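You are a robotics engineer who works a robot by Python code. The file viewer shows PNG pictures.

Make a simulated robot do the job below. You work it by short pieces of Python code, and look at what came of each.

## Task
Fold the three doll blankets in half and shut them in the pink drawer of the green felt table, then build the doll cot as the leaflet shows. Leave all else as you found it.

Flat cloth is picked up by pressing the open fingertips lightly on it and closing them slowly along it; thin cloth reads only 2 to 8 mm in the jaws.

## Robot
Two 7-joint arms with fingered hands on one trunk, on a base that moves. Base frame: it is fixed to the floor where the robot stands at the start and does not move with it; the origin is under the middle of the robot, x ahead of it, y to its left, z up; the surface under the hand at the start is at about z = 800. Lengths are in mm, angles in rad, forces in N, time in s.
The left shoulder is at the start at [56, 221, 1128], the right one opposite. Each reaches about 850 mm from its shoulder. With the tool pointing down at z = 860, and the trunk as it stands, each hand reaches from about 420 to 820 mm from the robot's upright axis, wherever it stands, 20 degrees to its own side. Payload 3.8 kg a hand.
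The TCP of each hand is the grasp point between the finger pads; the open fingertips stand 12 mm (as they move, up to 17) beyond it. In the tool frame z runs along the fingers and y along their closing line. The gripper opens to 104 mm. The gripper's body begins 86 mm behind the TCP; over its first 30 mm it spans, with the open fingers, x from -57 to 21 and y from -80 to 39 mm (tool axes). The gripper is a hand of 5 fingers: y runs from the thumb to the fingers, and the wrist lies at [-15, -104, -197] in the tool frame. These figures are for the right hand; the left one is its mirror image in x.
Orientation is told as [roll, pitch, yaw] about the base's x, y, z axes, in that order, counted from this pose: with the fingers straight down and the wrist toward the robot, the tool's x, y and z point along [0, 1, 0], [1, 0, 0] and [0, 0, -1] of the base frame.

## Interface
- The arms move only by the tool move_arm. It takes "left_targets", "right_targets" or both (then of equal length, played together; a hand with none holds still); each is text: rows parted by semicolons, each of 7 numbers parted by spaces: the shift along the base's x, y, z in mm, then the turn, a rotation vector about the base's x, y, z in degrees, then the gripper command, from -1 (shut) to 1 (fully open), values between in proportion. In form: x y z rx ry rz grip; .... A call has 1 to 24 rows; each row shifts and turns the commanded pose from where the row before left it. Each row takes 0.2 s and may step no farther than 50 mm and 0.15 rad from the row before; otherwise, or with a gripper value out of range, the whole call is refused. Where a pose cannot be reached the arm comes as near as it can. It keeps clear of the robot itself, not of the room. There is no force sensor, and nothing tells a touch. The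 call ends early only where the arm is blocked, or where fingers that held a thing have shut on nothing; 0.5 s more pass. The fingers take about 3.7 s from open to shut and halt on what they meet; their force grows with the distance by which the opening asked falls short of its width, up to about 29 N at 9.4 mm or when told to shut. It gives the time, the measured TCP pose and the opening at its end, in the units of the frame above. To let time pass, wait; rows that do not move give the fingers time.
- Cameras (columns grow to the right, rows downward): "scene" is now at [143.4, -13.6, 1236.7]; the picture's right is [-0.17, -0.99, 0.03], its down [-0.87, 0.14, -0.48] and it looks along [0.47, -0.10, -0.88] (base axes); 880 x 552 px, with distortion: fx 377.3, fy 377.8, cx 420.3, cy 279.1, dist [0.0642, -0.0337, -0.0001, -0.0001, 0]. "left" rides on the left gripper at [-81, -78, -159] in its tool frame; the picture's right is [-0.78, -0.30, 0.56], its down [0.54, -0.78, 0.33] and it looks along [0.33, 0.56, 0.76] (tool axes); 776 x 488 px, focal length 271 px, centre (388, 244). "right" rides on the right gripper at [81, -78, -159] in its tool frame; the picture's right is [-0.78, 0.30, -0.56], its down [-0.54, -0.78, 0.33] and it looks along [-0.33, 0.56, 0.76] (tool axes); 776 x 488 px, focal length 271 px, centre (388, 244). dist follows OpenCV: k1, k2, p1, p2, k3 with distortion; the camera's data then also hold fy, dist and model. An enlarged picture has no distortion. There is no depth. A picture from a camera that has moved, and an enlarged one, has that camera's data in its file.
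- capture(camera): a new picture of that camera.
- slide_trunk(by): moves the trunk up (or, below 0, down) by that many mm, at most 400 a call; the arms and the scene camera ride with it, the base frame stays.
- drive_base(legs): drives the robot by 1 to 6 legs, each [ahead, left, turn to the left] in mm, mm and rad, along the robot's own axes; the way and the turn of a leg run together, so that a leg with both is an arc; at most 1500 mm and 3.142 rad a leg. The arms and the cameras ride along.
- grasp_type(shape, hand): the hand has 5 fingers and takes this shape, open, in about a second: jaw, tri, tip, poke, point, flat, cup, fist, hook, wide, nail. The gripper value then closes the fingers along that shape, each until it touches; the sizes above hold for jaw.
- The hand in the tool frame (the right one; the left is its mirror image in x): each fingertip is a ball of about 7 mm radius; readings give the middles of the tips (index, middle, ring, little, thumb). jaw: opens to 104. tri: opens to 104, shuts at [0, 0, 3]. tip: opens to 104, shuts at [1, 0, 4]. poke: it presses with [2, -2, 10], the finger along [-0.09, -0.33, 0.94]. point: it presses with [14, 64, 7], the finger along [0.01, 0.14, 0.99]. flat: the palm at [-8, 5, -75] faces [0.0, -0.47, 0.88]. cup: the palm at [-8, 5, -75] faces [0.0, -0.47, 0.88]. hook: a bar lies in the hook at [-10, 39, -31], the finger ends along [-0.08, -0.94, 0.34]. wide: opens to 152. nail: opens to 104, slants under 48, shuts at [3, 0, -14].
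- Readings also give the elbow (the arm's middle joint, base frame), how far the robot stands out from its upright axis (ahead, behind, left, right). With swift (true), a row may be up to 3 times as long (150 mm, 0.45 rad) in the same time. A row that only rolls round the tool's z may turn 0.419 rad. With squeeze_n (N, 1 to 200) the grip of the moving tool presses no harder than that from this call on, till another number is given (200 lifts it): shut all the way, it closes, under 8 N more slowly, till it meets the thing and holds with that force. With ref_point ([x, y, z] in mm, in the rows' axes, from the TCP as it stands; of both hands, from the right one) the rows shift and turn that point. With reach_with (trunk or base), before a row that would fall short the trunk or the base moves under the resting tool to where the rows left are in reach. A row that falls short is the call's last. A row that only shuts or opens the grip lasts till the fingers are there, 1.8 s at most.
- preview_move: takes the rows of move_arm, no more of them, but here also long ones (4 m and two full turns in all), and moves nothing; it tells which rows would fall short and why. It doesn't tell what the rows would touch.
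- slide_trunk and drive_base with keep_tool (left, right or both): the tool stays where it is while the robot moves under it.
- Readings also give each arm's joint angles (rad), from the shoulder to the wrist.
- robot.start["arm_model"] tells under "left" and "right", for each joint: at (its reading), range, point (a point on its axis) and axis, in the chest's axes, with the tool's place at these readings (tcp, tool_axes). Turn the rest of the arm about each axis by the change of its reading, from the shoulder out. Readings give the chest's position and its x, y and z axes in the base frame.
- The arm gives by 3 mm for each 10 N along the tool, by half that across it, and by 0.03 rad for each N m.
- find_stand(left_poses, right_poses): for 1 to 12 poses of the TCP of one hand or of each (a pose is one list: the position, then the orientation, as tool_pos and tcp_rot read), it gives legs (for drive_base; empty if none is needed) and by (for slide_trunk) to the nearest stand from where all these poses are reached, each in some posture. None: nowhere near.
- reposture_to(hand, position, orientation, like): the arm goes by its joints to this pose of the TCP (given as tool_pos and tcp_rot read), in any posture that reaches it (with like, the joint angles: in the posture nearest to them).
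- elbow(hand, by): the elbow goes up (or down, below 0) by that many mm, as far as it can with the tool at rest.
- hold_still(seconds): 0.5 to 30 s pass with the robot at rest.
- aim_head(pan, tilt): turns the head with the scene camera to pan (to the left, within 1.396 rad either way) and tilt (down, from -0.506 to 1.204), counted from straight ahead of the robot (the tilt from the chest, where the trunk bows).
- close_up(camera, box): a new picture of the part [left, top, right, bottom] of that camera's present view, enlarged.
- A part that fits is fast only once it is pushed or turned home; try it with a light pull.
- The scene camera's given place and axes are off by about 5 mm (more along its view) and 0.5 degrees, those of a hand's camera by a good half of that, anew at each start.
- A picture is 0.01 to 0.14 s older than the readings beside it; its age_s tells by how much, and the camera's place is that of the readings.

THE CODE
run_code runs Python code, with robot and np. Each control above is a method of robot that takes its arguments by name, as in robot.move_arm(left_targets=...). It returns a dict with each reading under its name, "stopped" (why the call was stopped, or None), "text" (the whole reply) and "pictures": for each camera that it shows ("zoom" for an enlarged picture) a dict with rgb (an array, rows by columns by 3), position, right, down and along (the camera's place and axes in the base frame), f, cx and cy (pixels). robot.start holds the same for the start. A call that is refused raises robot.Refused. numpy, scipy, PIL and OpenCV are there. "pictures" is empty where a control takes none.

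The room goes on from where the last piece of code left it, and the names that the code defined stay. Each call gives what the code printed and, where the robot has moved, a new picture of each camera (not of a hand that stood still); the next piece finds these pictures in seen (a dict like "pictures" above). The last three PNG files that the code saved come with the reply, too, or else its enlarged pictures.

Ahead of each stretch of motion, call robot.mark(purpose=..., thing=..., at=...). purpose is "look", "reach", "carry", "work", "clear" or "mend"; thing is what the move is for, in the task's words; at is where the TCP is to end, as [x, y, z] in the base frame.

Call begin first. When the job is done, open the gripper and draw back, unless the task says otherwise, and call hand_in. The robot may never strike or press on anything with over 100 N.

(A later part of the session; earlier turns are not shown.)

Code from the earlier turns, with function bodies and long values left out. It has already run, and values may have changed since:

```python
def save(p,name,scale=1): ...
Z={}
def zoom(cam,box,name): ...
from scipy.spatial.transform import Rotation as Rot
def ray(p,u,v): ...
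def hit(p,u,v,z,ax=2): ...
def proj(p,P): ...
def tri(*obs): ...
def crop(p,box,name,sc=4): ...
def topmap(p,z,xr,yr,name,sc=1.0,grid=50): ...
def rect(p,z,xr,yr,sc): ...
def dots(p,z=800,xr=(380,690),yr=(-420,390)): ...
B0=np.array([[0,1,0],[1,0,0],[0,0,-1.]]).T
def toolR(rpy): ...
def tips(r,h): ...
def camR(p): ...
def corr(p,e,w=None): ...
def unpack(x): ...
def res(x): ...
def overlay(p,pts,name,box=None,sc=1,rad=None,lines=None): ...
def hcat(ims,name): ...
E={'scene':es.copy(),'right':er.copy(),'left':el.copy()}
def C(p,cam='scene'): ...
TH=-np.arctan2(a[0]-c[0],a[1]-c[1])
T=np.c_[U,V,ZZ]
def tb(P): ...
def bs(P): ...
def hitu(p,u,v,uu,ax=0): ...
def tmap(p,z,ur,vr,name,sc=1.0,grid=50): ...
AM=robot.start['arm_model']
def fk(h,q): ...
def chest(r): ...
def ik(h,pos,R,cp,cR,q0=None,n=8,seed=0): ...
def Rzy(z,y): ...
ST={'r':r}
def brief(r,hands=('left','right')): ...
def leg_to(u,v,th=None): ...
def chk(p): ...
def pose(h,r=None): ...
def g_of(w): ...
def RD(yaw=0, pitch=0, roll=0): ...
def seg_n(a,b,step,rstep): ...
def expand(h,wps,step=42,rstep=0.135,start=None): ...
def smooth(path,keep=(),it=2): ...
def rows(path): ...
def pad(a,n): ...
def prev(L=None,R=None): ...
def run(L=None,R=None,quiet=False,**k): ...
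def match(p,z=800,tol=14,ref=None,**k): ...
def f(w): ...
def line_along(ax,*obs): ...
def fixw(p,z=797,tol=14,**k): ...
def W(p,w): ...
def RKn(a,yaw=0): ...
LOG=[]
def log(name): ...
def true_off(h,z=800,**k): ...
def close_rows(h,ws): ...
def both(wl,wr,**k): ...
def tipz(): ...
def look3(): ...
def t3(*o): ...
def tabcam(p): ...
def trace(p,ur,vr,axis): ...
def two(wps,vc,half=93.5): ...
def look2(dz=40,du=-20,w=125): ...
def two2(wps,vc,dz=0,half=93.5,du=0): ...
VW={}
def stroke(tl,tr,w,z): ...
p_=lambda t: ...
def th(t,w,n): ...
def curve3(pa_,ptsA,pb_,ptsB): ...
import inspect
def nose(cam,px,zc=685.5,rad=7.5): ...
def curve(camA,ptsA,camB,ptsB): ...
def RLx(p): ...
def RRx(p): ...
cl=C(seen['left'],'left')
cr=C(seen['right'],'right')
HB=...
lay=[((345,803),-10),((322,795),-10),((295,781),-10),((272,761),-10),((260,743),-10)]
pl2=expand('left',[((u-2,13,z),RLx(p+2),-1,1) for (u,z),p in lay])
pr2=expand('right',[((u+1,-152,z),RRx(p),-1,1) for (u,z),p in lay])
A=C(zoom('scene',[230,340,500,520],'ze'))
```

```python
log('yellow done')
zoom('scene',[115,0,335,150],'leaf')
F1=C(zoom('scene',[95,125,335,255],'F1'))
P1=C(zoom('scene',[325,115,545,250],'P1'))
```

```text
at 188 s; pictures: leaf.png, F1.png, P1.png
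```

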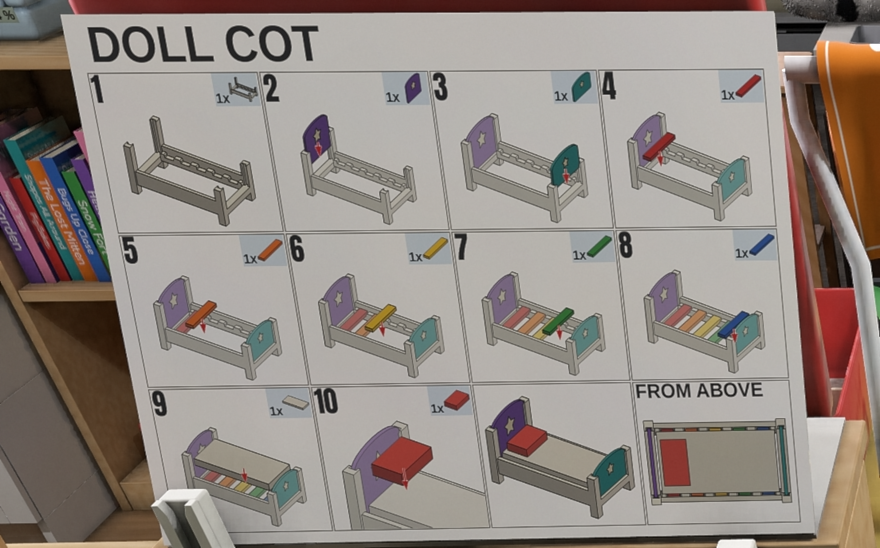

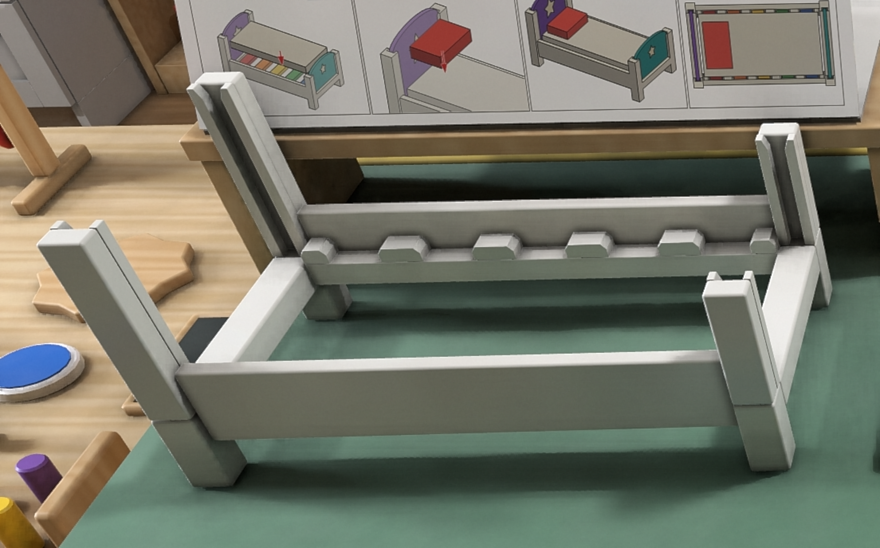

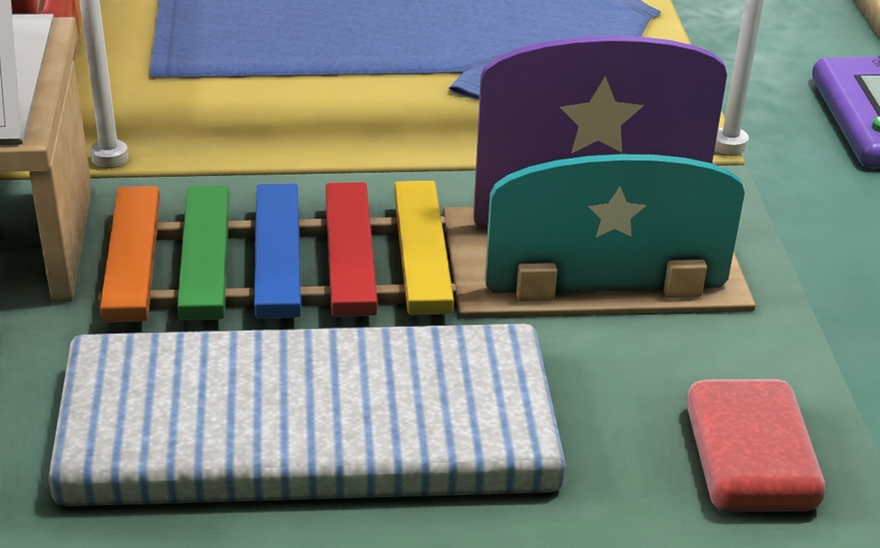

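```python
print('estop',t3((cl,481,342),(cr,253,329)))
for nm,a,b in[('roller R',(582,290),(335,385)),('roller L',(500,340),(250,340)),('big roller R',(745,305),(345,480)),('big roller L',(560,410),(165,395))]:
    print(nm,t3((cl,*a),(cr,*b)))
print('base outline',[tb(hit(cl,*px,250)).round().tolist() for px in[(440,350),(575,258),(610,300),(520,420)]])
print(ST['r']['text'])
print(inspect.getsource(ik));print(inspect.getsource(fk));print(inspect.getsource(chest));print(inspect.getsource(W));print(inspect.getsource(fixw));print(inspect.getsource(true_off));print(E)
for k in('frame','parts','boards','pillow','frame2','parts2'): print(k,tb(Z[k]['position']).round())
for k in VW: print(k,tb(VW[k]['position']).round())
print(tb(F1['position']))
```

```text
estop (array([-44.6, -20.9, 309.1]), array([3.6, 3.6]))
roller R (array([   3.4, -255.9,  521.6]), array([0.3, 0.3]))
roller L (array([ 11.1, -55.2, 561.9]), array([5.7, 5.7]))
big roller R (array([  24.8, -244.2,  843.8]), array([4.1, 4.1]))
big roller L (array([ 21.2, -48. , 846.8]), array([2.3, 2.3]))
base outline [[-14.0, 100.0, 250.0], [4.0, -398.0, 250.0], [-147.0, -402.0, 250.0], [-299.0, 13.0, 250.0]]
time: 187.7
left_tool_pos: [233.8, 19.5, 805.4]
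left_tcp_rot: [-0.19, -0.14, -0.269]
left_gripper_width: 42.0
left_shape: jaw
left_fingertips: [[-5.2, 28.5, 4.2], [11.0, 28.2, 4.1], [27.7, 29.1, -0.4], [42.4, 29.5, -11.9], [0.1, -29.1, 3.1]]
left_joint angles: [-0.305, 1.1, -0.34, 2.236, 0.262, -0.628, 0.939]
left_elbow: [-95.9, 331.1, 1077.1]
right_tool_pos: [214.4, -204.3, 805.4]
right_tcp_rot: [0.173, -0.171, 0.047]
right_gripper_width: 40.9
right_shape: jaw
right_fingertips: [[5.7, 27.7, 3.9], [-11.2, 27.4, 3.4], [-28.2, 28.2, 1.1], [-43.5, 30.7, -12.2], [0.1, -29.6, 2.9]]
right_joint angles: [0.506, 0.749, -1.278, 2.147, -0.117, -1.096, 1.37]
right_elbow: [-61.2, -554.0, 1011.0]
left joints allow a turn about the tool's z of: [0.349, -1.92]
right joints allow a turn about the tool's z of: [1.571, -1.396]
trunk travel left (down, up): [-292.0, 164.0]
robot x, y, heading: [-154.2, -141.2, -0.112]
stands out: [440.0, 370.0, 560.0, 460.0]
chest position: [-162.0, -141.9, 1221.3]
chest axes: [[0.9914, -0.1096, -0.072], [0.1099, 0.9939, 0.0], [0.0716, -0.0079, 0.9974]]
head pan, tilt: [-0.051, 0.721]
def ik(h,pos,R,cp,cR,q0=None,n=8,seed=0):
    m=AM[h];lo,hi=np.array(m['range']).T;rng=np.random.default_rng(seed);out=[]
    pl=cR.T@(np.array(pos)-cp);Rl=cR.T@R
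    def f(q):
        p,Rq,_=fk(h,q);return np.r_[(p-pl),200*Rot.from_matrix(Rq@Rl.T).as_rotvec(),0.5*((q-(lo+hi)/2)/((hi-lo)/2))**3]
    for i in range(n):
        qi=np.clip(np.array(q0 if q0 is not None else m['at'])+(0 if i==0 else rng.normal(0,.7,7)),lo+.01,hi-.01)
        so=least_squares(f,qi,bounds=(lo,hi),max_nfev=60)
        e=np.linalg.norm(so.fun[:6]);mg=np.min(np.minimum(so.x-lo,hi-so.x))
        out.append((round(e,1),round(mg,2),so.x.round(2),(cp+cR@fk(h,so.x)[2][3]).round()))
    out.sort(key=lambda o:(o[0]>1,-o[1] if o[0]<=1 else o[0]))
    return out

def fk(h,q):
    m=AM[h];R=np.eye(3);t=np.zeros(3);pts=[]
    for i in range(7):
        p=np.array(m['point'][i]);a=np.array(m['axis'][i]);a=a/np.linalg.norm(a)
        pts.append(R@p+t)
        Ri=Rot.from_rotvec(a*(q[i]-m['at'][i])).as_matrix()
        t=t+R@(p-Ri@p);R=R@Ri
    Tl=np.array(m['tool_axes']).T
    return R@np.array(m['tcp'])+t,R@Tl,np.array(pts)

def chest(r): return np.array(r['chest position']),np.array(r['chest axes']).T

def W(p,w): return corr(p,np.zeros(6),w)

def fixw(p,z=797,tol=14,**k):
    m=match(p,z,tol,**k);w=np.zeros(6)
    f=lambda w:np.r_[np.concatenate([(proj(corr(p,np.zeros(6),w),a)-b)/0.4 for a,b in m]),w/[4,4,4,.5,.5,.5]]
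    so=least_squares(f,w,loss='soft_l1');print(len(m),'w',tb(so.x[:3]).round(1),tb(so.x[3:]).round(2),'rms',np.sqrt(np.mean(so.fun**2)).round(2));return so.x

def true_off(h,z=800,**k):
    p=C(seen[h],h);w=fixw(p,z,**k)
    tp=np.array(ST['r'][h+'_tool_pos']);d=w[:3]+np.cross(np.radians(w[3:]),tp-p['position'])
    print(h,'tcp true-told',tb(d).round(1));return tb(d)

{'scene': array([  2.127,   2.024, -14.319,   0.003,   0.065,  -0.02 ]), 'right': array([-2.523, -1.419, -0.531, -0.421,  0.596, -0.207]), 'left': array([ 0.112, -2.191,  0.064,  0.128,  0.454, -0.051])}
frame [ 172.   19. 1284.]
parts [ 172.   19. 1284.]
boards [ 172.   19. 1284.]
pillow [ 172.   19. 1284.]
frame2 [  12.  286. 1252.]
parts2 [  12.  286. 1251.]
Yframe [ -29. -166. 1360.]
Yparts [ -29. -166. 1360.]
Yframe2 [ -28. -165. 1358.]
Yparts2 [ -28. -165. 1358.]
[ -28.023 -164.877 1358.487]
at 188 s; pictures: none, as the robot has not moved
```

```python
save(Z['frame'],'a.png');save(Z['frame2'],'b.png');save(Z['boards'],'c.png')
```

```text
at 188 s; pictures: a.png, b.png, c.png
```

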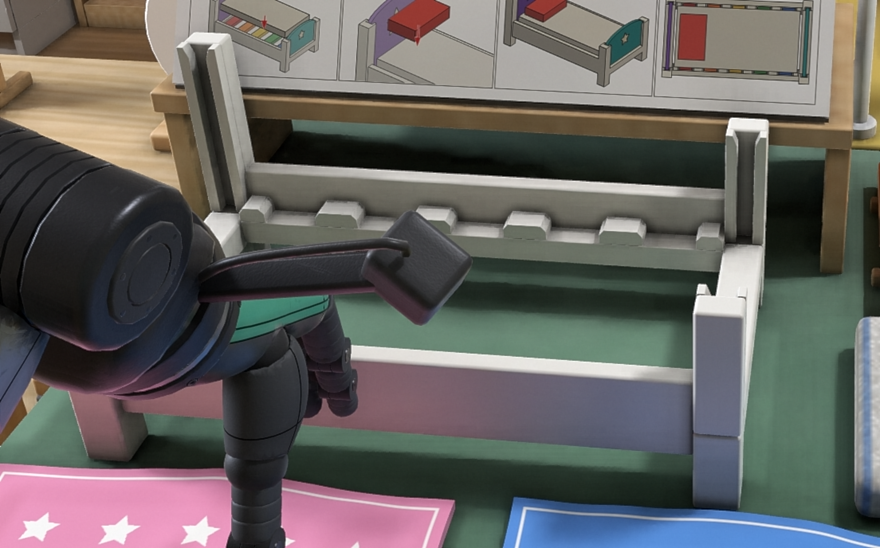

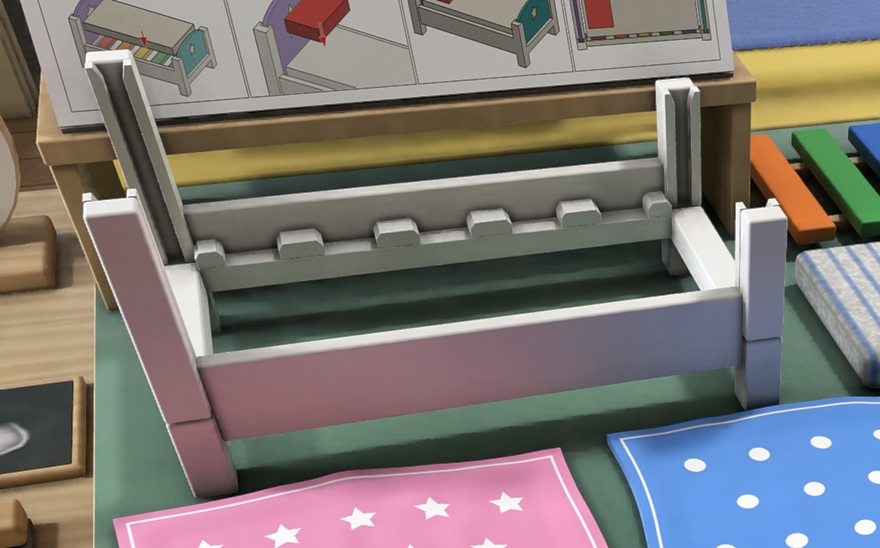

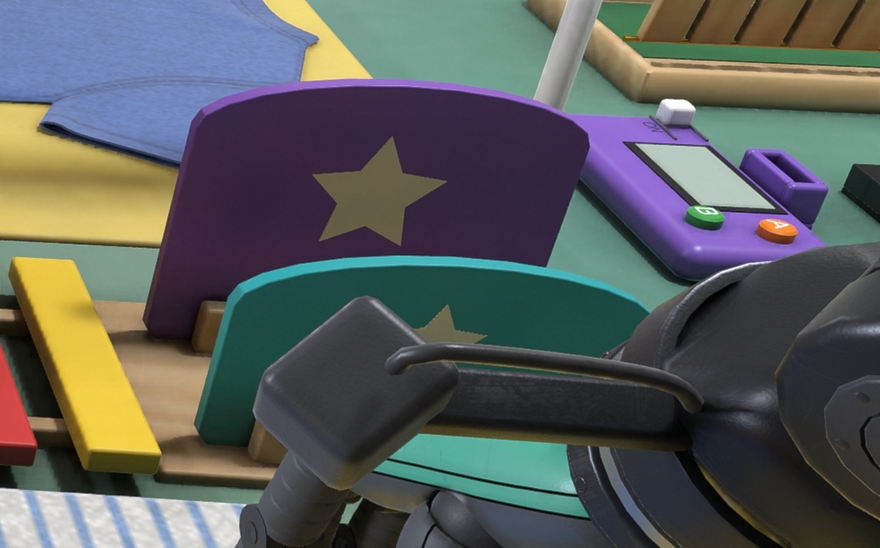

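```python
Fa=C(Z['frame']);Fb=C(Z['frame2']);Bo=C(Z['boards'])
pts={
'far tall top back-left':((F1,203,73),(Fa,192,33),(Fb,87,52)),
'far tall top back-right':((F1,241,72),(Fa,225,34),(Fb,131,51)),
'far short top back-left':((F1,762,124),(Fa,731,118),(Fb,657,80)),
'far short top back-right':((F1,799,123),(Fa,767,120),(Fb,690,79)),
'near tall top front-left':((F1,38,243),(Fb,83,210)),
'near tall top front-right':((F1,84,243),(Fb,133,208)),
'near short top front-left':((F1,705,293),(Fa,695,312),(Fb,750,222)),
'near short top front-right':((F1,748,292),(Fa,743,315),(Fb,786,219)),
'near short foot front-right':((F1,791,470),(Fa,739,510),(Fb,779,405)),
'near short seam front-right':((F1,774,403),(Fa,741,437),(Fb,781,339)),
'near tall foot front-right':((F1,236,487),(Fa,131,460),(Fb,236,494)),
'purple star top':((P1,604,77),(Bo,392,136)),
'purple star left':((P1,561,109),(Bo,313,174)),
'purple star right':((P1,643,106),(Bo,447,182)),
'teal star top':((P1,620,186),(Bo,447,304)),
'purple shoulder L':((P1,482,78),(Bo,196,125)),
'purple shoulder R':((P1,727,68),(Bo,590,136)),
'purple bottom L':((P1,477,228),(Bo,150,334)),
'teal bottom L':((P1,489,293),(Bo,203,443)),
'teal shoulder L':((P1,493,195),(Bo,234,300)),
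'yellow slat near R top':((P1,453,300),(Bo,159,456)),
'yellow slat far R top':((P1,436,181),(Bo,73,260)),
}
for k,v in pts.items(): print(k,t3(*v))
```

```text
far tall top back-left (array([848.4, 397.8, 961.9]), array([0.6, 0.6, 0.3]))
far tall top back-right (array([847.8, 375.5, 961.9]), array([1.2, 1.6, 0.7]))
far short top back-left (array([850.3,  68.3, 921. ]), array([0.4, 0.4, 0. ]))
far short top back-right (array([852.3,  45.7, 919.7]), array([0.4, 1. , 0.7]))
near tall top front-left (array([654.7, 398.1, 962.5]), array([1.2, 1.2]))
near tall top front-right (array([656.9, 377.1, 960.3]), array([1., 1.]))
near short top front-left (array([655. ,  68.1, 920.5]), array([0.6, 0.7, 0.6]))
near short top front-right (array([657.6,  45.6, 918.7]), array([0.7, 0.6, 0.8]))
near short foot front-right (array([654.2,  45.7, 796.3]), array([0.6, 0.1, 0.5]))
near short seam front-right (array([656.1,  45.9, 844. ]), array([0.8, 0.4, 1. ]))
near tall foot front-right (array([658.6, 378.6, 792.3]), array([0.6, 0.8, 0.2]))
purple star top (array([ 944.9, -365.4,  913. ]), array([0.6, 0.6]))
purple star left (array([ 949.4, -339.5,  889.8]), array([1.1, 1.1]))
purple star right (array([ 945.4, -394.3,  891.9]), array([0.4, 0.4]))
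teal star top (array([ 863.5, -367. ,  877.8]), array([0.3, 0.3]))
purple shoulder L (array([ 949.6, -284.7,  911.6]), array([0.6, 0.6]))
purple shoulder R (array([ 949.8, -448.6,  915.3]), array([0.5, 0.5]))
purple bottom L (array([ 947.1, -286.6,  803.1]), array([0.9, 0.9]))
teal bottom L (array([ 860.3, -286.3,  803.6]), array([0.6, 0.6]))
teal shoulder L (array([ 867.2, -285.8,  871.6]), array([0.6, 0.6]))
yellow slat near R top (array([ 834.4, -259.2,  814.4]), array([0., 0.]))
yellow slat far R top (array([ 995.9, -260.6,  813.6]), array([0.4, 0.4]))
at 188 s; pictures: none, as the robot has not moved
```

```python
H1=C(zoom('left',[560,0,776,150],'zl'),'left')
H2=C(zoom('right',[340,180,540,390],'zr'),'right')
H3=C(zoom('scene',[165,360,305,470],'ze'))
```

```text
at 188 s; pictures: zl.png, zr.png, ze.png
```

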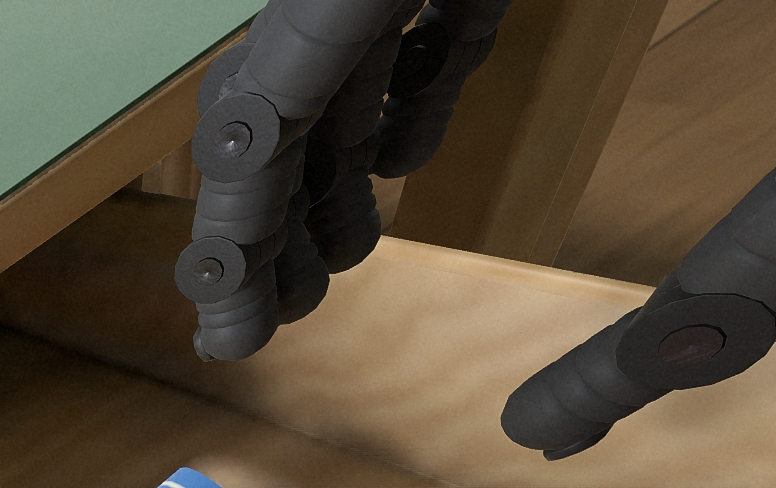

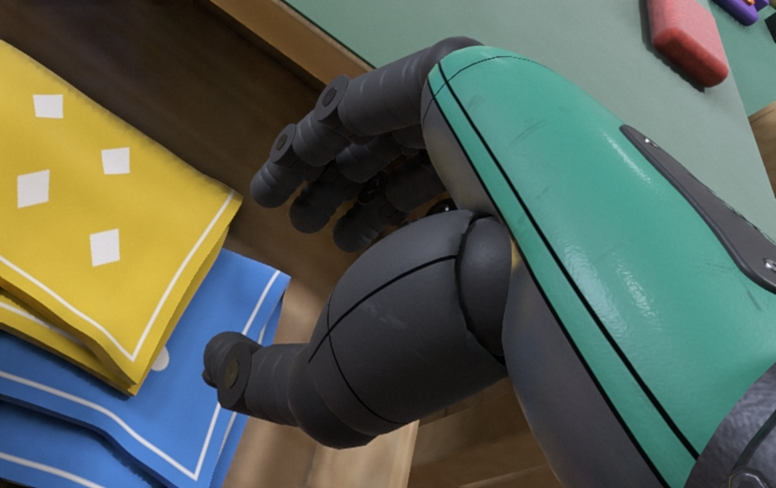

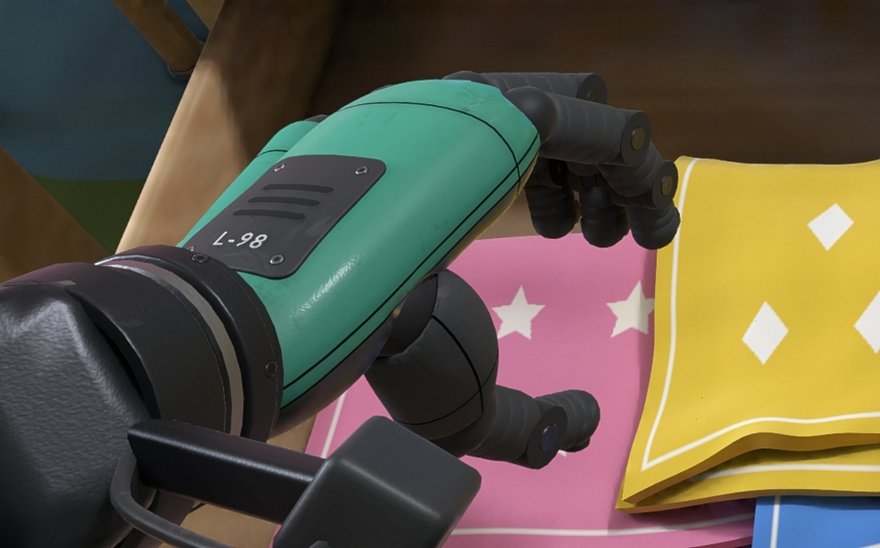

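```python
pR,RR_=pose('right')
def tool(X,h='right'):
    p,R=pose(h);return (R.T@(np.array(X)-p)).round(1)
for k,v in dict(PIP=((H1,232,139),(H2,328,97)),DIP=((H1,207,271),(H2,281,142)),tip=((H1,239,322),(H2,272,186)),thDIP=((H1,690,346),(H2,232,374)),thtip=((H1,541,411),(H2,226,355)),nail=((H1,548,457),(H2,205,377))).items():
    X,e=t3(*v);print(k,tool(X),e)
for h in('left','right'):
    m=AM[h];P_=fk(h,np.array(m['at']))[2];print(h,P_.round())
print(np.linalg.norm(P_[3]-P_[1]),np.linalg.norm(P_[5]-P_[3]))
print(AM['left']['range'])
```

```text
PIP [ 13.3  43.2 -31.9] [0.2 0.2]
DIP [10.6 38.7 -6.5] [0.3 0.3]
tip [ 1.6 31.4  7. ] [0.4 0.4]
thDIP [  3.6 -36.  -11.9] [0.5 0.5]
thtip [ -4.4 -25.1  10. ] [1.1 1.1]
nail [ -4.1 -31.3  17.6] [1.3 1.3]
left [[  40.  152.    0.]
 [  40.  221.    0.]
 [  94.  247.  -64.]
 [ 244.  297. -196.]
 [ 327.  264. -135.]
 [ 453.  181.   30.]
 [ 492.  181.   -9.]]
right [[  40. -152.    0.]
 [  40. -221.    0.]
 [  70. -298.  -30.]
 [ 169. -469.  -90.]
 [ 260. -424.  -48.]
 [ 406. -288.   51.]
 [ 446. -288.   12.]]
293.55750714297875 329.26284333340743
[[-1.15192, 2.96706], [-0.40143, 2.56563], [-2.56563, 2.56563], [0.03491, 2.51327], [-2.86234, 2.86234], [-2.00713, 2.00713], [-3.00197, 3.00197]]
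at 188 s; pictures: none, as the robot has not moved
```

```python
def chrel(r):
    x,y,h=r['robot x, y, heading'];cp,cR=chest(r);Rh=Rot.from_euler('z',h).as_matrix()
    return (Rh.T@(cp-[x,y,0])).round(1),np.degrees(Rot.from_matrix(Rh.T@cR).as_rotvec()).round(1),r['trunk travel left (down, up)']
print('start',chrel(robot.start))
for n,r_,_ in LOG: print(n,chrel(r_))
def P6(p,R): 
    return [*bs(p).round(1).tolist(),*Rot.from_matrix(T@R@B0.T).as_euler('xyz').round(3).tolist()]
print(P6(*pose('right')),ST['r']['right_tool_pos'],ST['r']['right_tcp_rot'])
def fs(**k):
    q=robot.find_stand(**{h+'_poses':[P6(*x) for x in v] for h,v in k.items()});print(q['text'])
    if q.get('legs') is not None:
        x,y,h=ST['r']['robot x, y, heading']
        for a,l,t in q['legs']:
            m=h+t/2;s=np.sinc(t/2/np.pi);x+=s*(a*np.cos(m)-l*np.sin(m));y+=s*(a*np.sin(m)+l*np.cos(m));h+=t
        print('  -> table',tb([x,y,0]).round(),np.degrees(h-TH).round(1),q.get('by'))
fs(right=[([953,-367,910],RD()),([953,-367,1020],RD())])
fs(right=[([753,387,950],RD(90)),([753,387,1090],RD(90))])
fs(right=[([953,-367,910],RD()),([953,-367,1020],RD()),([753,387,950],RD(90)),([753,387,1090],RD(90))])
```

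```text
start (array([  17.2,    0.4, 1134.5]), array([-0. ,  9.3,  0.1]), [-208.0, 248.0])
pink hover (array([ -11.2,   -1.1, 1221.5]), array([ 0. ,  4.1, -0. ]), [-293.0, 163.0])
pink ridge (array([ -11.2,   -1. , 1221.4]), array([ 0. ,  4.1, -0. ]), [-293.0, 164.0])
pink over blue (array([  -5.9,   -1.4, 1221.8]), array([0.1, 4.1, 0. ]), [-293.0, 163.0])
pink laid (array([  -6.1,   -0.4, 1221.7]), array([-0. ,  4.1,  0. ]), [-293.0, 163.0])
blue laid (array([  -6.2,   -0.5, 1221.1]), array([0. , 4.1, 0. ]), [-293.0, 163.0])
yellow hover (array([  -7.5,   -2.2, 1221.5]), array([0. , 4.1, 0.1]), [-292.0, 164.0])
yellow hanging (array([  -7.5,   -1.3, 1221.5]), array([-0. ,  4.1,  0.1]), [-292.0, 164.0])
yellow laid (array([  -7.6,   -1.5, 1221.2]), array([-0. ,  4.1,  0.1]), [-292.0, 164.0])
yellow done (array([  -7.7,   -1.6, 1221.3]), array([-0. ,  4.1,  0.1]), [-292.0, 164.0])
[214.4, -204.3, 805.4, 0.173, -0.171, 0.047] [214.4, -204.3, 805.4] [0.173, -0.171, 0.047]
legs: [[225.0, -450.0, 0.0], [0.0, 0.0, 1.571]]
by: -100.0
  -> table [  86. -608.    0.] 89.9 -100.0
legs: [[525.0, 975.0, 0.0]]
by: 0.0
  -> table [390. 816.   0.] -0.1 0.0
legs: None
by: None
at 188 s; pictures: scene
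```

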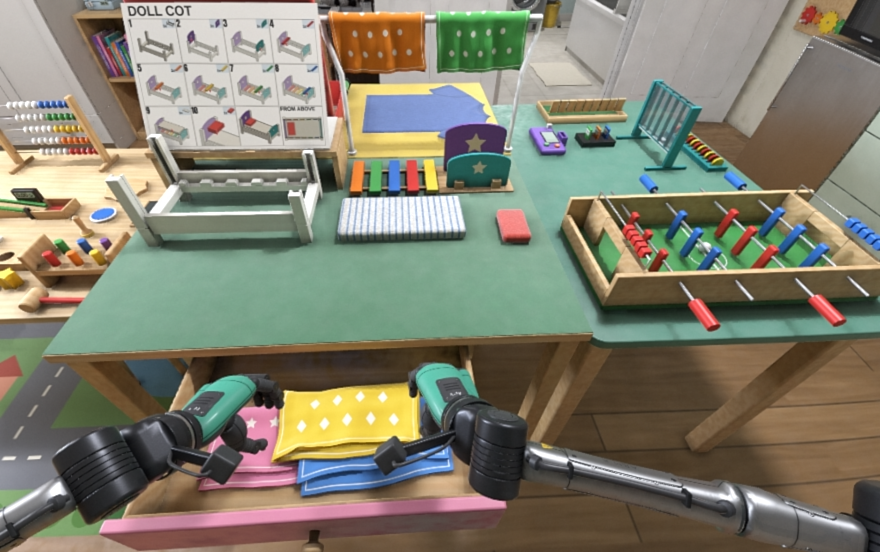

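```python
overlay(cl,[],'a.png',box=(430,240,776,488),sc=2.4);overlay(cr,[],'b.png',box=(110,280,400,488),sc=2.6)
print(robot.start['text'][:3000])
```

```text
time: 0.0
left_tool_pos: [572.4, 166.9, 891.9]
left_tcp_rot: [0.004, 0.007, 0.006]
left_gripper_width: 103.6
left_shape: jaw
left_fingertips: [[-6.3, 58.2, 3.3], [10.9, 58.5, 3.9], [28.4, 60.3, -0.4], [42.9, 56.3, -19.3], [0.6, -58.4, 2.1]]
left_joint angles: [0.705, 0.295, -0.318, 1.873, 0.243, -1.681, 0.386]
left_elbow: [225.8, 296.9, 901.0]
right_tool_pos: [530.1, -271.0, 920.7]
right_tcp_rot: [0.011, 0.003, 0.0]
right_gripper_width: 103.6
right_shape: jaw
right_fingertips: [[6.8, 58.0, 3.4], [-10.8, 58.3, 4.3], [-27.7, 59.3, 0.0], [-43.0, 57.6, -19.1], [-0.2, -58.9, 1.9]]
right_joint angles: [0.799, 1.059, -0.517, 2.04, 0.88, -1.398, 0.672]
right_elbow: [170.1, -469.1, 1018.0]
trunk travel left (down, up): [-208.0, 248.0]
robot x, y, heading: [-0.0, -0.4, -0.002]
stands out: [650.0, 320.0, 360.0, 550.0]
chest position: [17.2, -0.0, 1134.5]
chest axes: [[0.9868, 0.0, -0.1619], [0.0, 1.0, 0.0], [0.1619, 0.0, 0.9868]]
head pan, tilt: [-0.171, 0.913]
at 188 s; pictures: a.png, b.png
```

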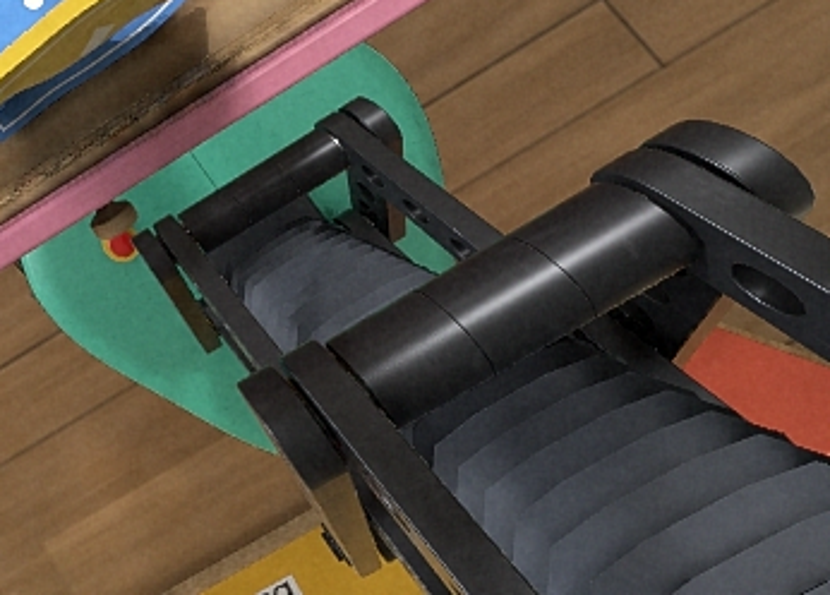

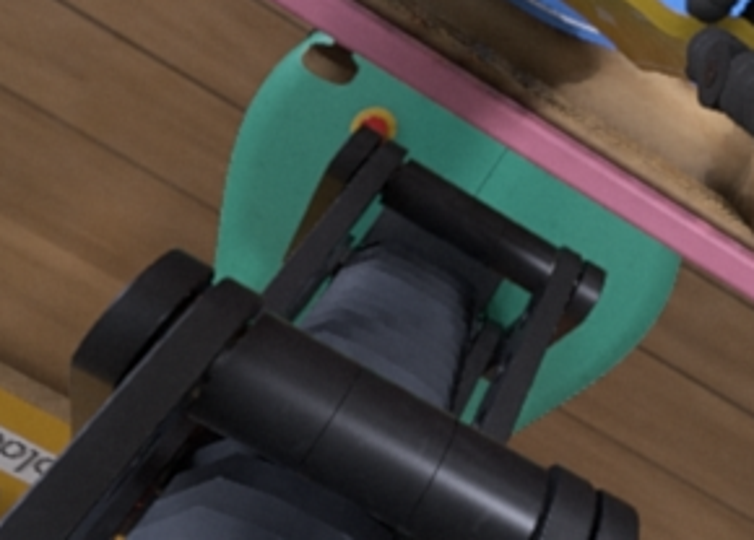

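```python
fa=lambda x,y:(430+x/2.4,240+y/2.4);fb=lambda x,y:(110+x/2.6,280+y/2.6)
for a,b in[((458,332),(331,411)),((553,274),(435,464))]:
    print(t3((cl,*fa(*a)),(cr,*fb(*b))))
print('diam',np.linalg.norm(hitu(cl,*fa(420,292),-135,1)-hitu(cl,*fa(497,372),-135,1)))
print('lower roller',t3((cl,*fa(265,190)),(cr,*fb(472,222))))
for vv in(-40,-50,-60):
    print(vv,[hitu(cl,*fa(*p),vv,1).round()[[0,2]].tolist() for p in[(240,388),(275,450),(310,500),(340,545),(360,577)]])
    print(vv,[hitu(cr,*fb(*p),vv,1).round()[[0,2]].tolist() for p in[(175,250),(110,300),(72,360),(70,440)]])
```

```text
(array([ -14.5, -130. ,  790.3]), array([1.5, 1.5]))
(array([ -16.7, -183.5,  784.3]), array([1.1, 1.1]))
diam 40.79408475050416
lower roller (array([  -8.7, -154. ,  511.4]), array([2.5, 2.5]))
-40 [[-226.0, 334.0], [-577.0, -123.0], [-611.0, -41.0], [-729.0, -100.0], [-929.0, -287.0]]
-40 [[22.0, 817.0], [17.0, 852.0], [-11.0, 842.0], [-103.0, 747.0]]
-50 [[-457.0, -105.0], [-995.0, -807.0], [-1048.0, -681.0], [-1229.0, -771.0], [-1537.0, -1059.0]]
-50 [[47.0, 865.0], [42.0, 896.0], [18.0, 887.0], [-60.0, 805.0]]
-60 [[-688.0, -544.0], [-1414.0, -1491.0], [-1486.0, -1320.0], [-1729.0, -1442.0], [-2144.0, -1830.0]]
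-60 [[72.0, 914.0], [68.0, 939.0], [48.0, 932.0], [-17.0, 864.0]]
at 188 s; pictures: none, as the robot has not moved
```

```python
print([tb(hit(A,*px,766)).round(1) for px in[(20,547),(440,530),(840,512)]])
sc=C(seen['scene']);print([tb(hit(sc,*px,766)).round(1) for px in[(104,531),(300,520),(503,506)]])
wl=[((190,70,812),RD(-7,-11,-9),g_of(34),1),((148,90,813),RD(-5,-15,-7),g_of(27),1),((106,104,810),RD(-3,-19,-5),g_of(20),1),((76,110,792),RD(-2,-23,-3),g_of(14),1),((70,110,758),RD(0,-25,0),g_of(10),1),((76,110,730),RD(0,-27,0),None,1),
    ((88,110,724),RD(0,-28,0),None,1),((104,110,723),RD(0,-30,0),None,1),((130,110,722),RD(0,-33,0),None,1),((335,110,714),RD(0,-50,0),None,6),((353,110,713),None,None,1),((364,110,713),None,None,1),((369,110,713),None,None,1),((372,110,713),None,None,1)]
pl_=expand('left',wl);pr_=expand('right',[((340,-330,920),RD(5,0,0),g_of(40),8)])
q=prev(L=pl_,R=pr_)
```

```text
[array([117.4,  82.2, 766. ]), array([ 114.7, -100.6,  766. ]), array([ 112.7, -278.5,  766. ])]
[array([114.9, 237.3, 766. ]), array([112.7, -14.4, 766. ]), array([ 114.5, -288.5,  766. ])]
every row is in reach
left fingertips at the last pose, as now bent (base frame): [[402.0, 61.0, 732.0], [404.0, 78.0, 732.0], [403.0, 94.0, 735.0], [396.0, 110.0, 744.0], [365.0, 71.0, 689.0]]
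right fingertips at the last pose, as now bent (base frame): [[330.0, -360.0, 915.0], [330.0, -377.0, 916.0], [329.0, -394.0, 919.0], [332.0, -409.0, 932.0], [273.0, -365.0, 916.0]]
at 188 s; pictures: scene
```

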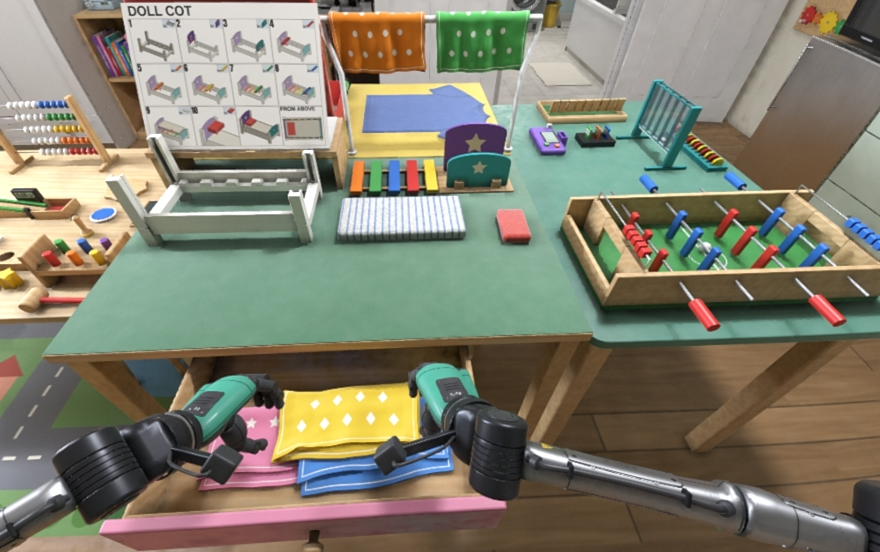

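```python
robot.mark(purpose='reach',thing='pink drawer',at=bs([76,110,730]).tolist())
pr_=expand('right',[((340,-330,920),RD(5,0,0),g_of(40),6)])
r=run(L=pl_[:7],R=pr_)
robot.mark(purpose='work',thing='pink drawer',at=bs([370,110,713]).tolist())
if not r['stopped']:
    r=run(L=pl_[6:-1])
A=C(zoom('scene',[150,310,530,440],'ze'))
```

```text
t 191.7 stopped None base [-154.2, -141.2, -0.112] tb [-137.8 -157.2]
left uvz [ 75.9 110.2 729.5] rot [0.0, -0.47, -0.112] w 10.1 q [-1.005, -0.169, 0.279, 2.079, 1.974, -0.354, -1.967] elb [-347.   21. 1057.]
right uvz [ 340.7 -329.7  918.9] rot [0.0, 0.0, -0.014] w 39.5 q [0.862, 0.997, -1.028, 2.103, 0.648, -1.243, 0.949] elb [  32. -611. 1104.]
  err left [-0.1  0.2 -0.5] [ 0.   0.1 -0.1]
  err right [ 0.7  0.3 -1.1] [ 0.  -0.   0.5]
t 194.5 stopped None base [-154.3, -141.2, -0.112] tb [-137.9 -157.2]
left uvz [366.4 110.2 711.7] rot [0.002, -0.873, -0.115] w 9.8 q [-0.101, -0.028, 0.223, 1.306, 2.594, -0.45, -2.639] elb [-128.   60.  926.]
  err left [-2.6  0.2 -1.3] [ 0.1 -0.  -0.2]
at 195 s; pictures: scene, right, left, ze.png
```

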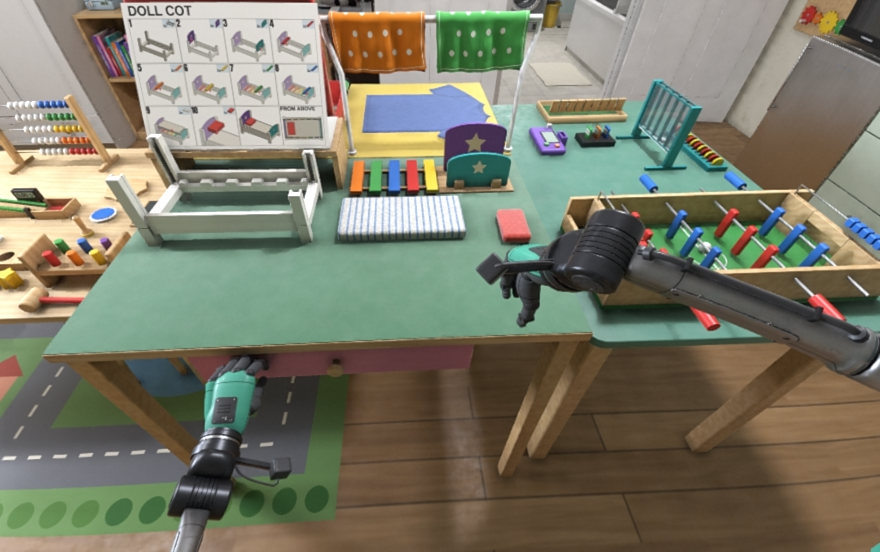

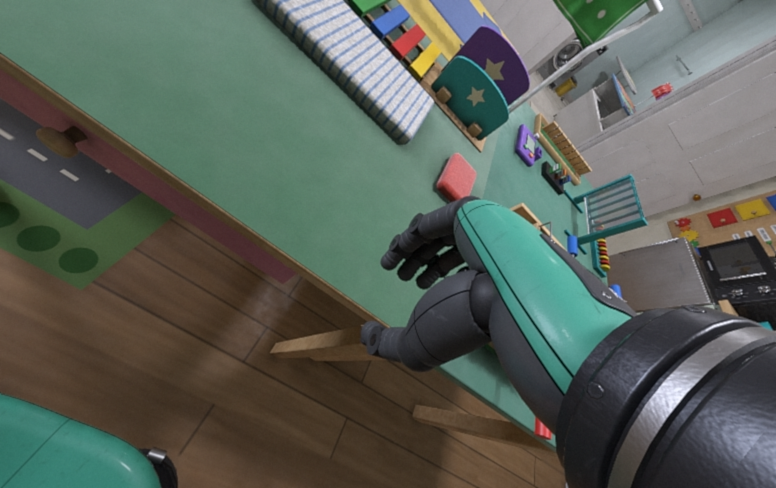

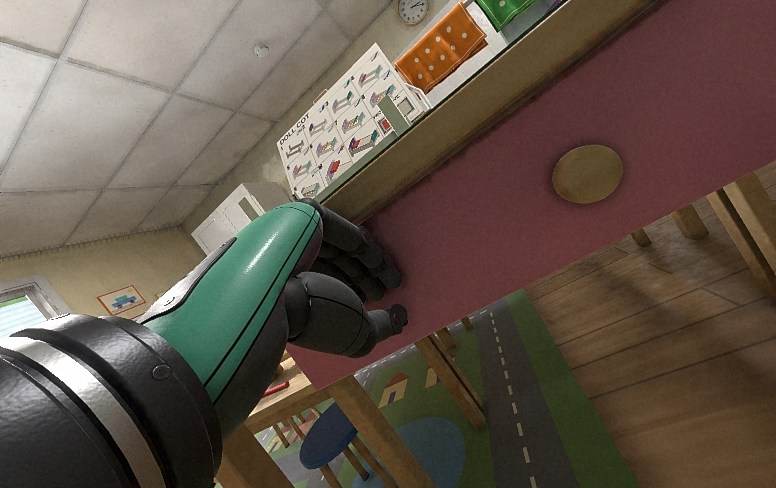

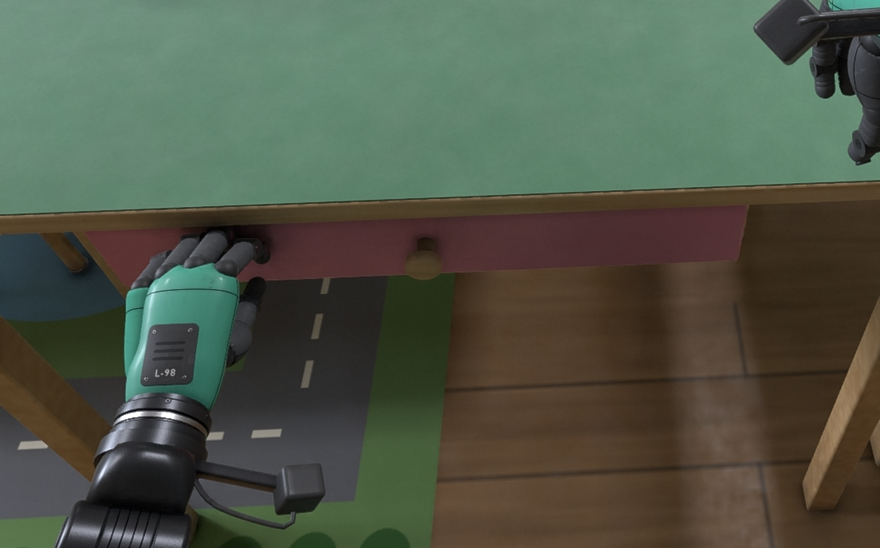

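```python
cl2=C(seen['left'],'left');cr2=C(seen['right'],'right')
print('knob',t3((A,423,262),(cl2,588,174),(cr2,58,143)),t3((A,423,262),(cl2,588,174)))
print('front bottom edge',[tb(hit(A,*px,668)).round(1) for px in[(300,280),(600,266),(738,260)]])
print(r['left_fingertips'],tb(tips(r,'left')).round(1))
zoom('left',[290,170,450,350],'zl')
# compare with the picture before the drawer was opened
for nm in('S0','S1','S4','S5','S8'):
    p=globals()[nm];p=p['scene'] if 'scene' in p else p;print(nm,tb(p['position']).round())
```

```text
knob (array([366.8, -25.9, 715.4]), array([2.4, 2.9, 1.1])) (array([368.3, -26.5, 714.3]), array([2.5, 2.5]))
front bottom edge [array([385.9,  90.5, 668. ]), array([ 386.9, -169.9,  668. ]), array([ 386.9, -292.2,  668. ])]
[[-5.9, 12.0, 3.6], [11.2, 11.3, 3.2], [27.0, 13.4, -0.5], [43.1, 13.1, -12.0], [-0.1, -12.5, 2.7]] [[376.9 104.3 718.6]
 [376.2 121.4 718.3]
 [374.8 137.2 722.3]
 [365.8 153.3 729.5]
 [360.5 110.2 700.4]]
S0 [ 144.    2. 1237.]
S1 [ 172.   19. 1284.]
S4 [  12.  286. 1252.]
S5 [  12.  286. 1251.]
S8 [ -26.  286. 1351.]
at 195 s; pictures: zl.png
```

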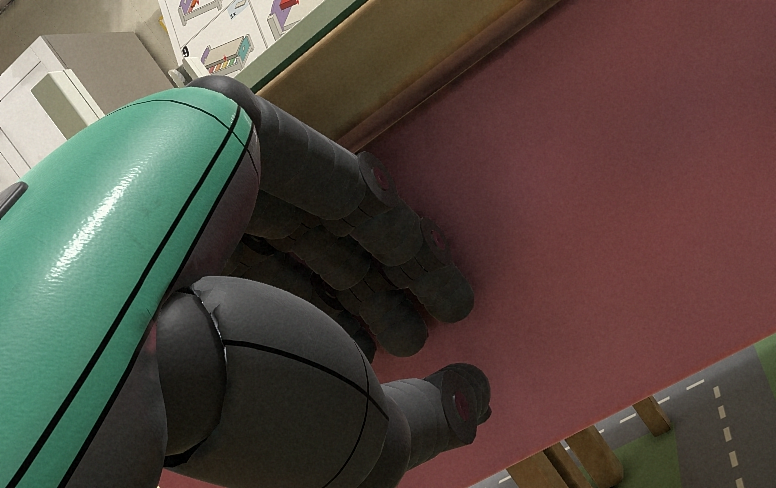

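```python
r=run(L=expand('left',[([370,110,705],None,None,1)],start=(np.array([369,110,713.]),RD(0,-50,0))))
print(r['left_fingertips'])
A=C(zoom('scene',[150,310,530,440],'ze'))
```

```text
t 195.2 stopped None base [-154.2, -141.2, -0.112] tb [-137.8 -157.2]
left uvz [367.8 110.5 707.2] rot [0.002, -0.878, -0.113] w 10.5 q [-0.084, -0.033, 0.236, 1.269, 2.59, -0.475, -2.649] elb [-122.   60.  925.]
  err left [-2.2  0.5  2.2] [ 0.1 -0.3 -0.1]
[[-5.9, 12.0, 3.6], [11.4, 11.4, 2.3], [27.0, 13.4, -0.5], [43.1, 13.1, -12.0], [-0.1, -12.5, 2.7]]
at 195 s; pictures: scene, left, ze.png
```

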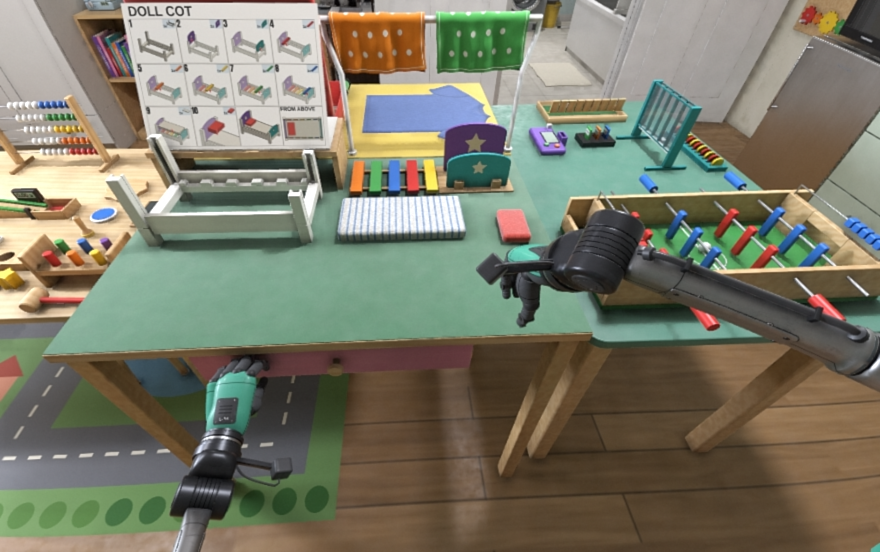

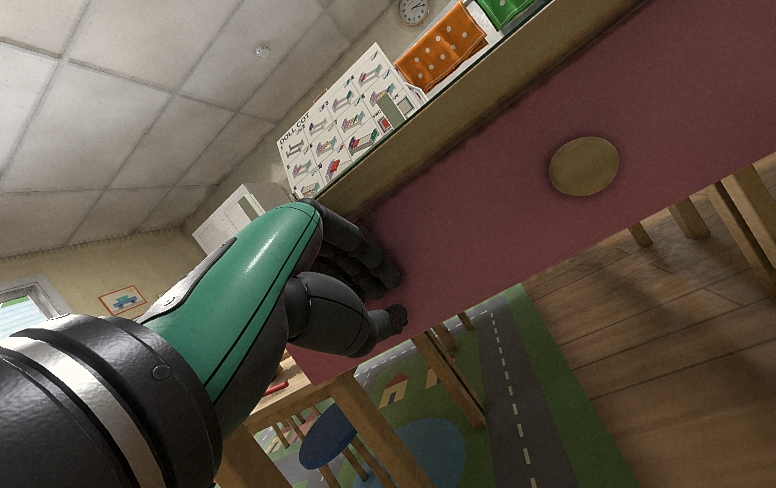

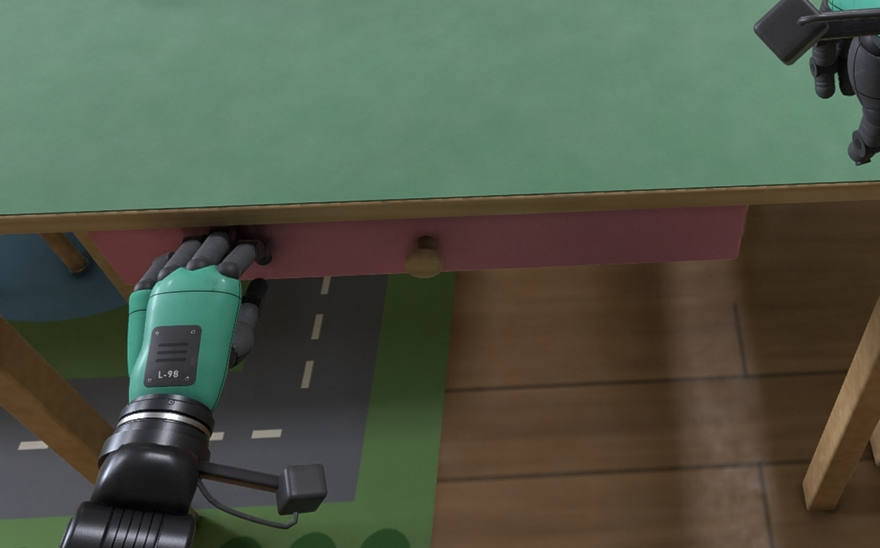

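```python
def chest_at(u,v,hd,b):
    k=b/85.;rel=np.array([17.2-24.9*k,0,1134.5+86.8*k]);bow=9.3-5.2*k
    Rh=Rot.from_euler('z',hd,degrees=True).as_matrix()
    return np.array([u,v,0])+Rh@rel,Rh@Rot.from_euler('y',bow,degrees=True).as_matrix()
def RT(yaw,pitch=0,roll=0): return RD(yaw,pitch,roll)
KP={'purple pick':([953,-367,910],RT(0,0,-15)),'purple up':([930,-340,1010],RT(0,0,-15)),'purple hover':([753,387,1085],RT(90,0,-15)),'purple set':([753,387,951],RT(90,0,-15)),
'teal pick':([868,-367,872],RT(0)),'teal hover':([753,57,1000],RT(90)),'teal set':([753,57,913],RT(90)),
'red pick':([885,-195,813],RT(90,0,-8)),'yellow pick':([885,-245,813],RT(90,0,-8)),'orange pick':([885,-45,813],RT(90,0,-8)),
'red set':([723,341,856],RT(90,-20,-8)),'orange set':([723,281,854],RT(90,0,-8)),'blue set':([723,103,856],RT(90,22,-8)),
'matt pick':([720,-155,812],RT(0)),'matt set':([753,222,880],RT(0)),'matt hover':([753,222,970],RT(0)),'pil pick':([685,-415,810],RT(0)),'pil set':([753,340,895],RT(0))}
def scan(u,v,hd,b,keys=None,show=False):
    cp,cR=chest_at(u,v,hd,b);res=[]
    for k,(p,R) in KP.items():
        if keys and k not in keys: continue
        o=ik('right',p,R,cp,cR,n=2,q0=[1.2,.5,-1,1,.5,-1.2,1.])[0];res.append((k,o))
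        if show: print(k,o)
    return [(k,o[0],o[1]) for k,o in res if o[0]>1 or o[1]<0.25]
import time;t=time.time()
for hd in(25,40,55):
    for v0 in(-50,30,110):
        print(hd,v0,scan(160,v0,hd,40))
print(time.time()-t)
```

```text
25 -50 [('purple hover', np.float64(35.5), np.float64(0.06)), ('purple set', np.float64(31.2), np.float64(0.05)), ('pil set', np.float64(30.0), np.float64(0.0))]
25 30 [('yellow pick', np.float64(6.1), np.float64(0.16))]
25 110 [('red pick', np.float64(12.8), np.float64(0.16)), ('yellow pick', np.float64(25.8), np.float64(0.16))]
40 -50 []
40 30 []
40 110 [('yellow pick', np.float64(14.1), np.float64(0.16))]
55 -50 [('matt pick', np.float64(0.0), np.float64(0.17))]
55 30 [('matt pick', np.float64(0.0), np.float64(0.24))]
55 110 [('yellow pick', np.float64(15.7), np.float64(0.06)), ('matt pick', np.float64(0.0), np.float64(0.18))]
21.3353328704834
at 195 s; pictures: none, as the robot has not moved
```

```python
for hd,v0 in((42,-50),(42,-20),(48,-40),(48,-70)):
    print(hd,v0,scan(155,v0,hd,85))
scan(155,-45,45,85,show=True)
```

```text
42 -50 [('pil set', np.float64(0.1), np.float64(0.2))]
42 -20 []
48 -40 []
48 -70 []
purple pick (np.float64(0.0), np.float64(0.91), array([-0.06,  1.03,  0.58,  1.18,  0.57, -1.1 ,  0.12]), array([ 521., -357., 1079.]))
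purple up (np.float64(0.0), np.float64(0.63), array([-0.12,  1.08,  0.75,  1.43,  0.59, -1.38,  0.16]), array([ 521., -369., 1097.]))
purple hover (np.float64(0.0), np.float64(0.65), array([ 1.59,  0.25, -1.15,  0.71,  1.26, -1.1 , -0.47]), array([ 572.,   -7., 1217.]))
purple set (np.float64(0.0), np.float64(0.64), array([ 1.38,  0.24, -1.16,  0.69,  1.2 , -0.89, -0.5 ]), array([ 565.,  -10., 1154.]))
teal pick (np.float64(0.0), np.float64(0.68), array([ 0.1 ,  0.5 ,  1.11,  1.48,  0.39, -1.33, -0.29]), array([ 464., -281.,  976.]))
teal hover (np.float64(0.0), np.float64(0.81), array([ 0.98,  1.36, -0.88,  1.7 ,  1.78, -1.07, -0.57]), array([ 587., -322., 1182.]))
teal set (np.float64(0.0), np.float64(0.87), array([ 0.77,  1.3 , -0.85,  1.64,  1.73, -0.91, -0.66]), array([ 585., -317., 1155.]))
red pick (np.float64(0.0), np.float64(0.75), array([ 0.32,  1.23, -0.41,  0.85,  2.11, -1.08, -1.7 ]), array([ 563., -333., 1120.]))
yellow pick (np.float64(0.0), np.float64(0.67), array([ 0.3 ,  1.23, -0.37,  0.71,  2.15, -1.17, -1.83]), array([ 562., -335., 1121.]))
orange pick (np.float64(0.0), np.float64(0.92), array([ 0.68,  1.09, -0.73,  0.95,  1.9 , -0.94, -1.38]), array([ 585., -280., 1106.]))
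red set (np.float64(0.0), np.float64(0.95), array([ 0.95,  0.54, -1.01,  1.11,  1.39, -0.48, -0.64]), array([ 576., -120., 1064.]))
orange set (np.float64(0.0), np.float64(1.0), array([ 1.01,  0.59, -1.01,  1.21,  1.13, -0.88, -0.39]), array([ 587., -128., 1079.]))
blue set (np.float64(0.0), np.float64(0.85), array([ 1.07,  1.  , -1.22,  1.59,  1.22, -1.16, -0.29]), array([ 609., -229., 1129.]))
matt pick (np.float64(0.0), np.float64(0.37), array([ 0.49,  1.75, -1.24,  2.14,  0.33, -0.86,  1.97]), array([ 540., -386., 1246.]))
matt set (np.float64(0.0), np.float64(0.55), array([ 1.21,  0.62, -1.34,  1.37,  0.58, -1.46,  1.58]), array([ 603., -116., 1118.]))
matt hover (np.float64(0.0), np.float64(0.43), array([ 1.41,  0.67, -1.39,  1.47,  0.74, -1.58,  1.56]), array([ 617., -121., 1168.]))
pil pick (np.float64(0.0), np.float64(0.52), array([-0.01,  2.05, -1.53,  1.9 ,  2.17,  0.58,  0.25]), array([ 533., -365., 1327.]))
pil set (np.float64(0.0), np.float64(0.51), array([ 1.35,  0.11, -1.35,  0.64,  0.61, -1.31,  1.43]), array([ 536.,   19., 1141.]))
at 195 s; pictures: none, as the robot has not moved
```

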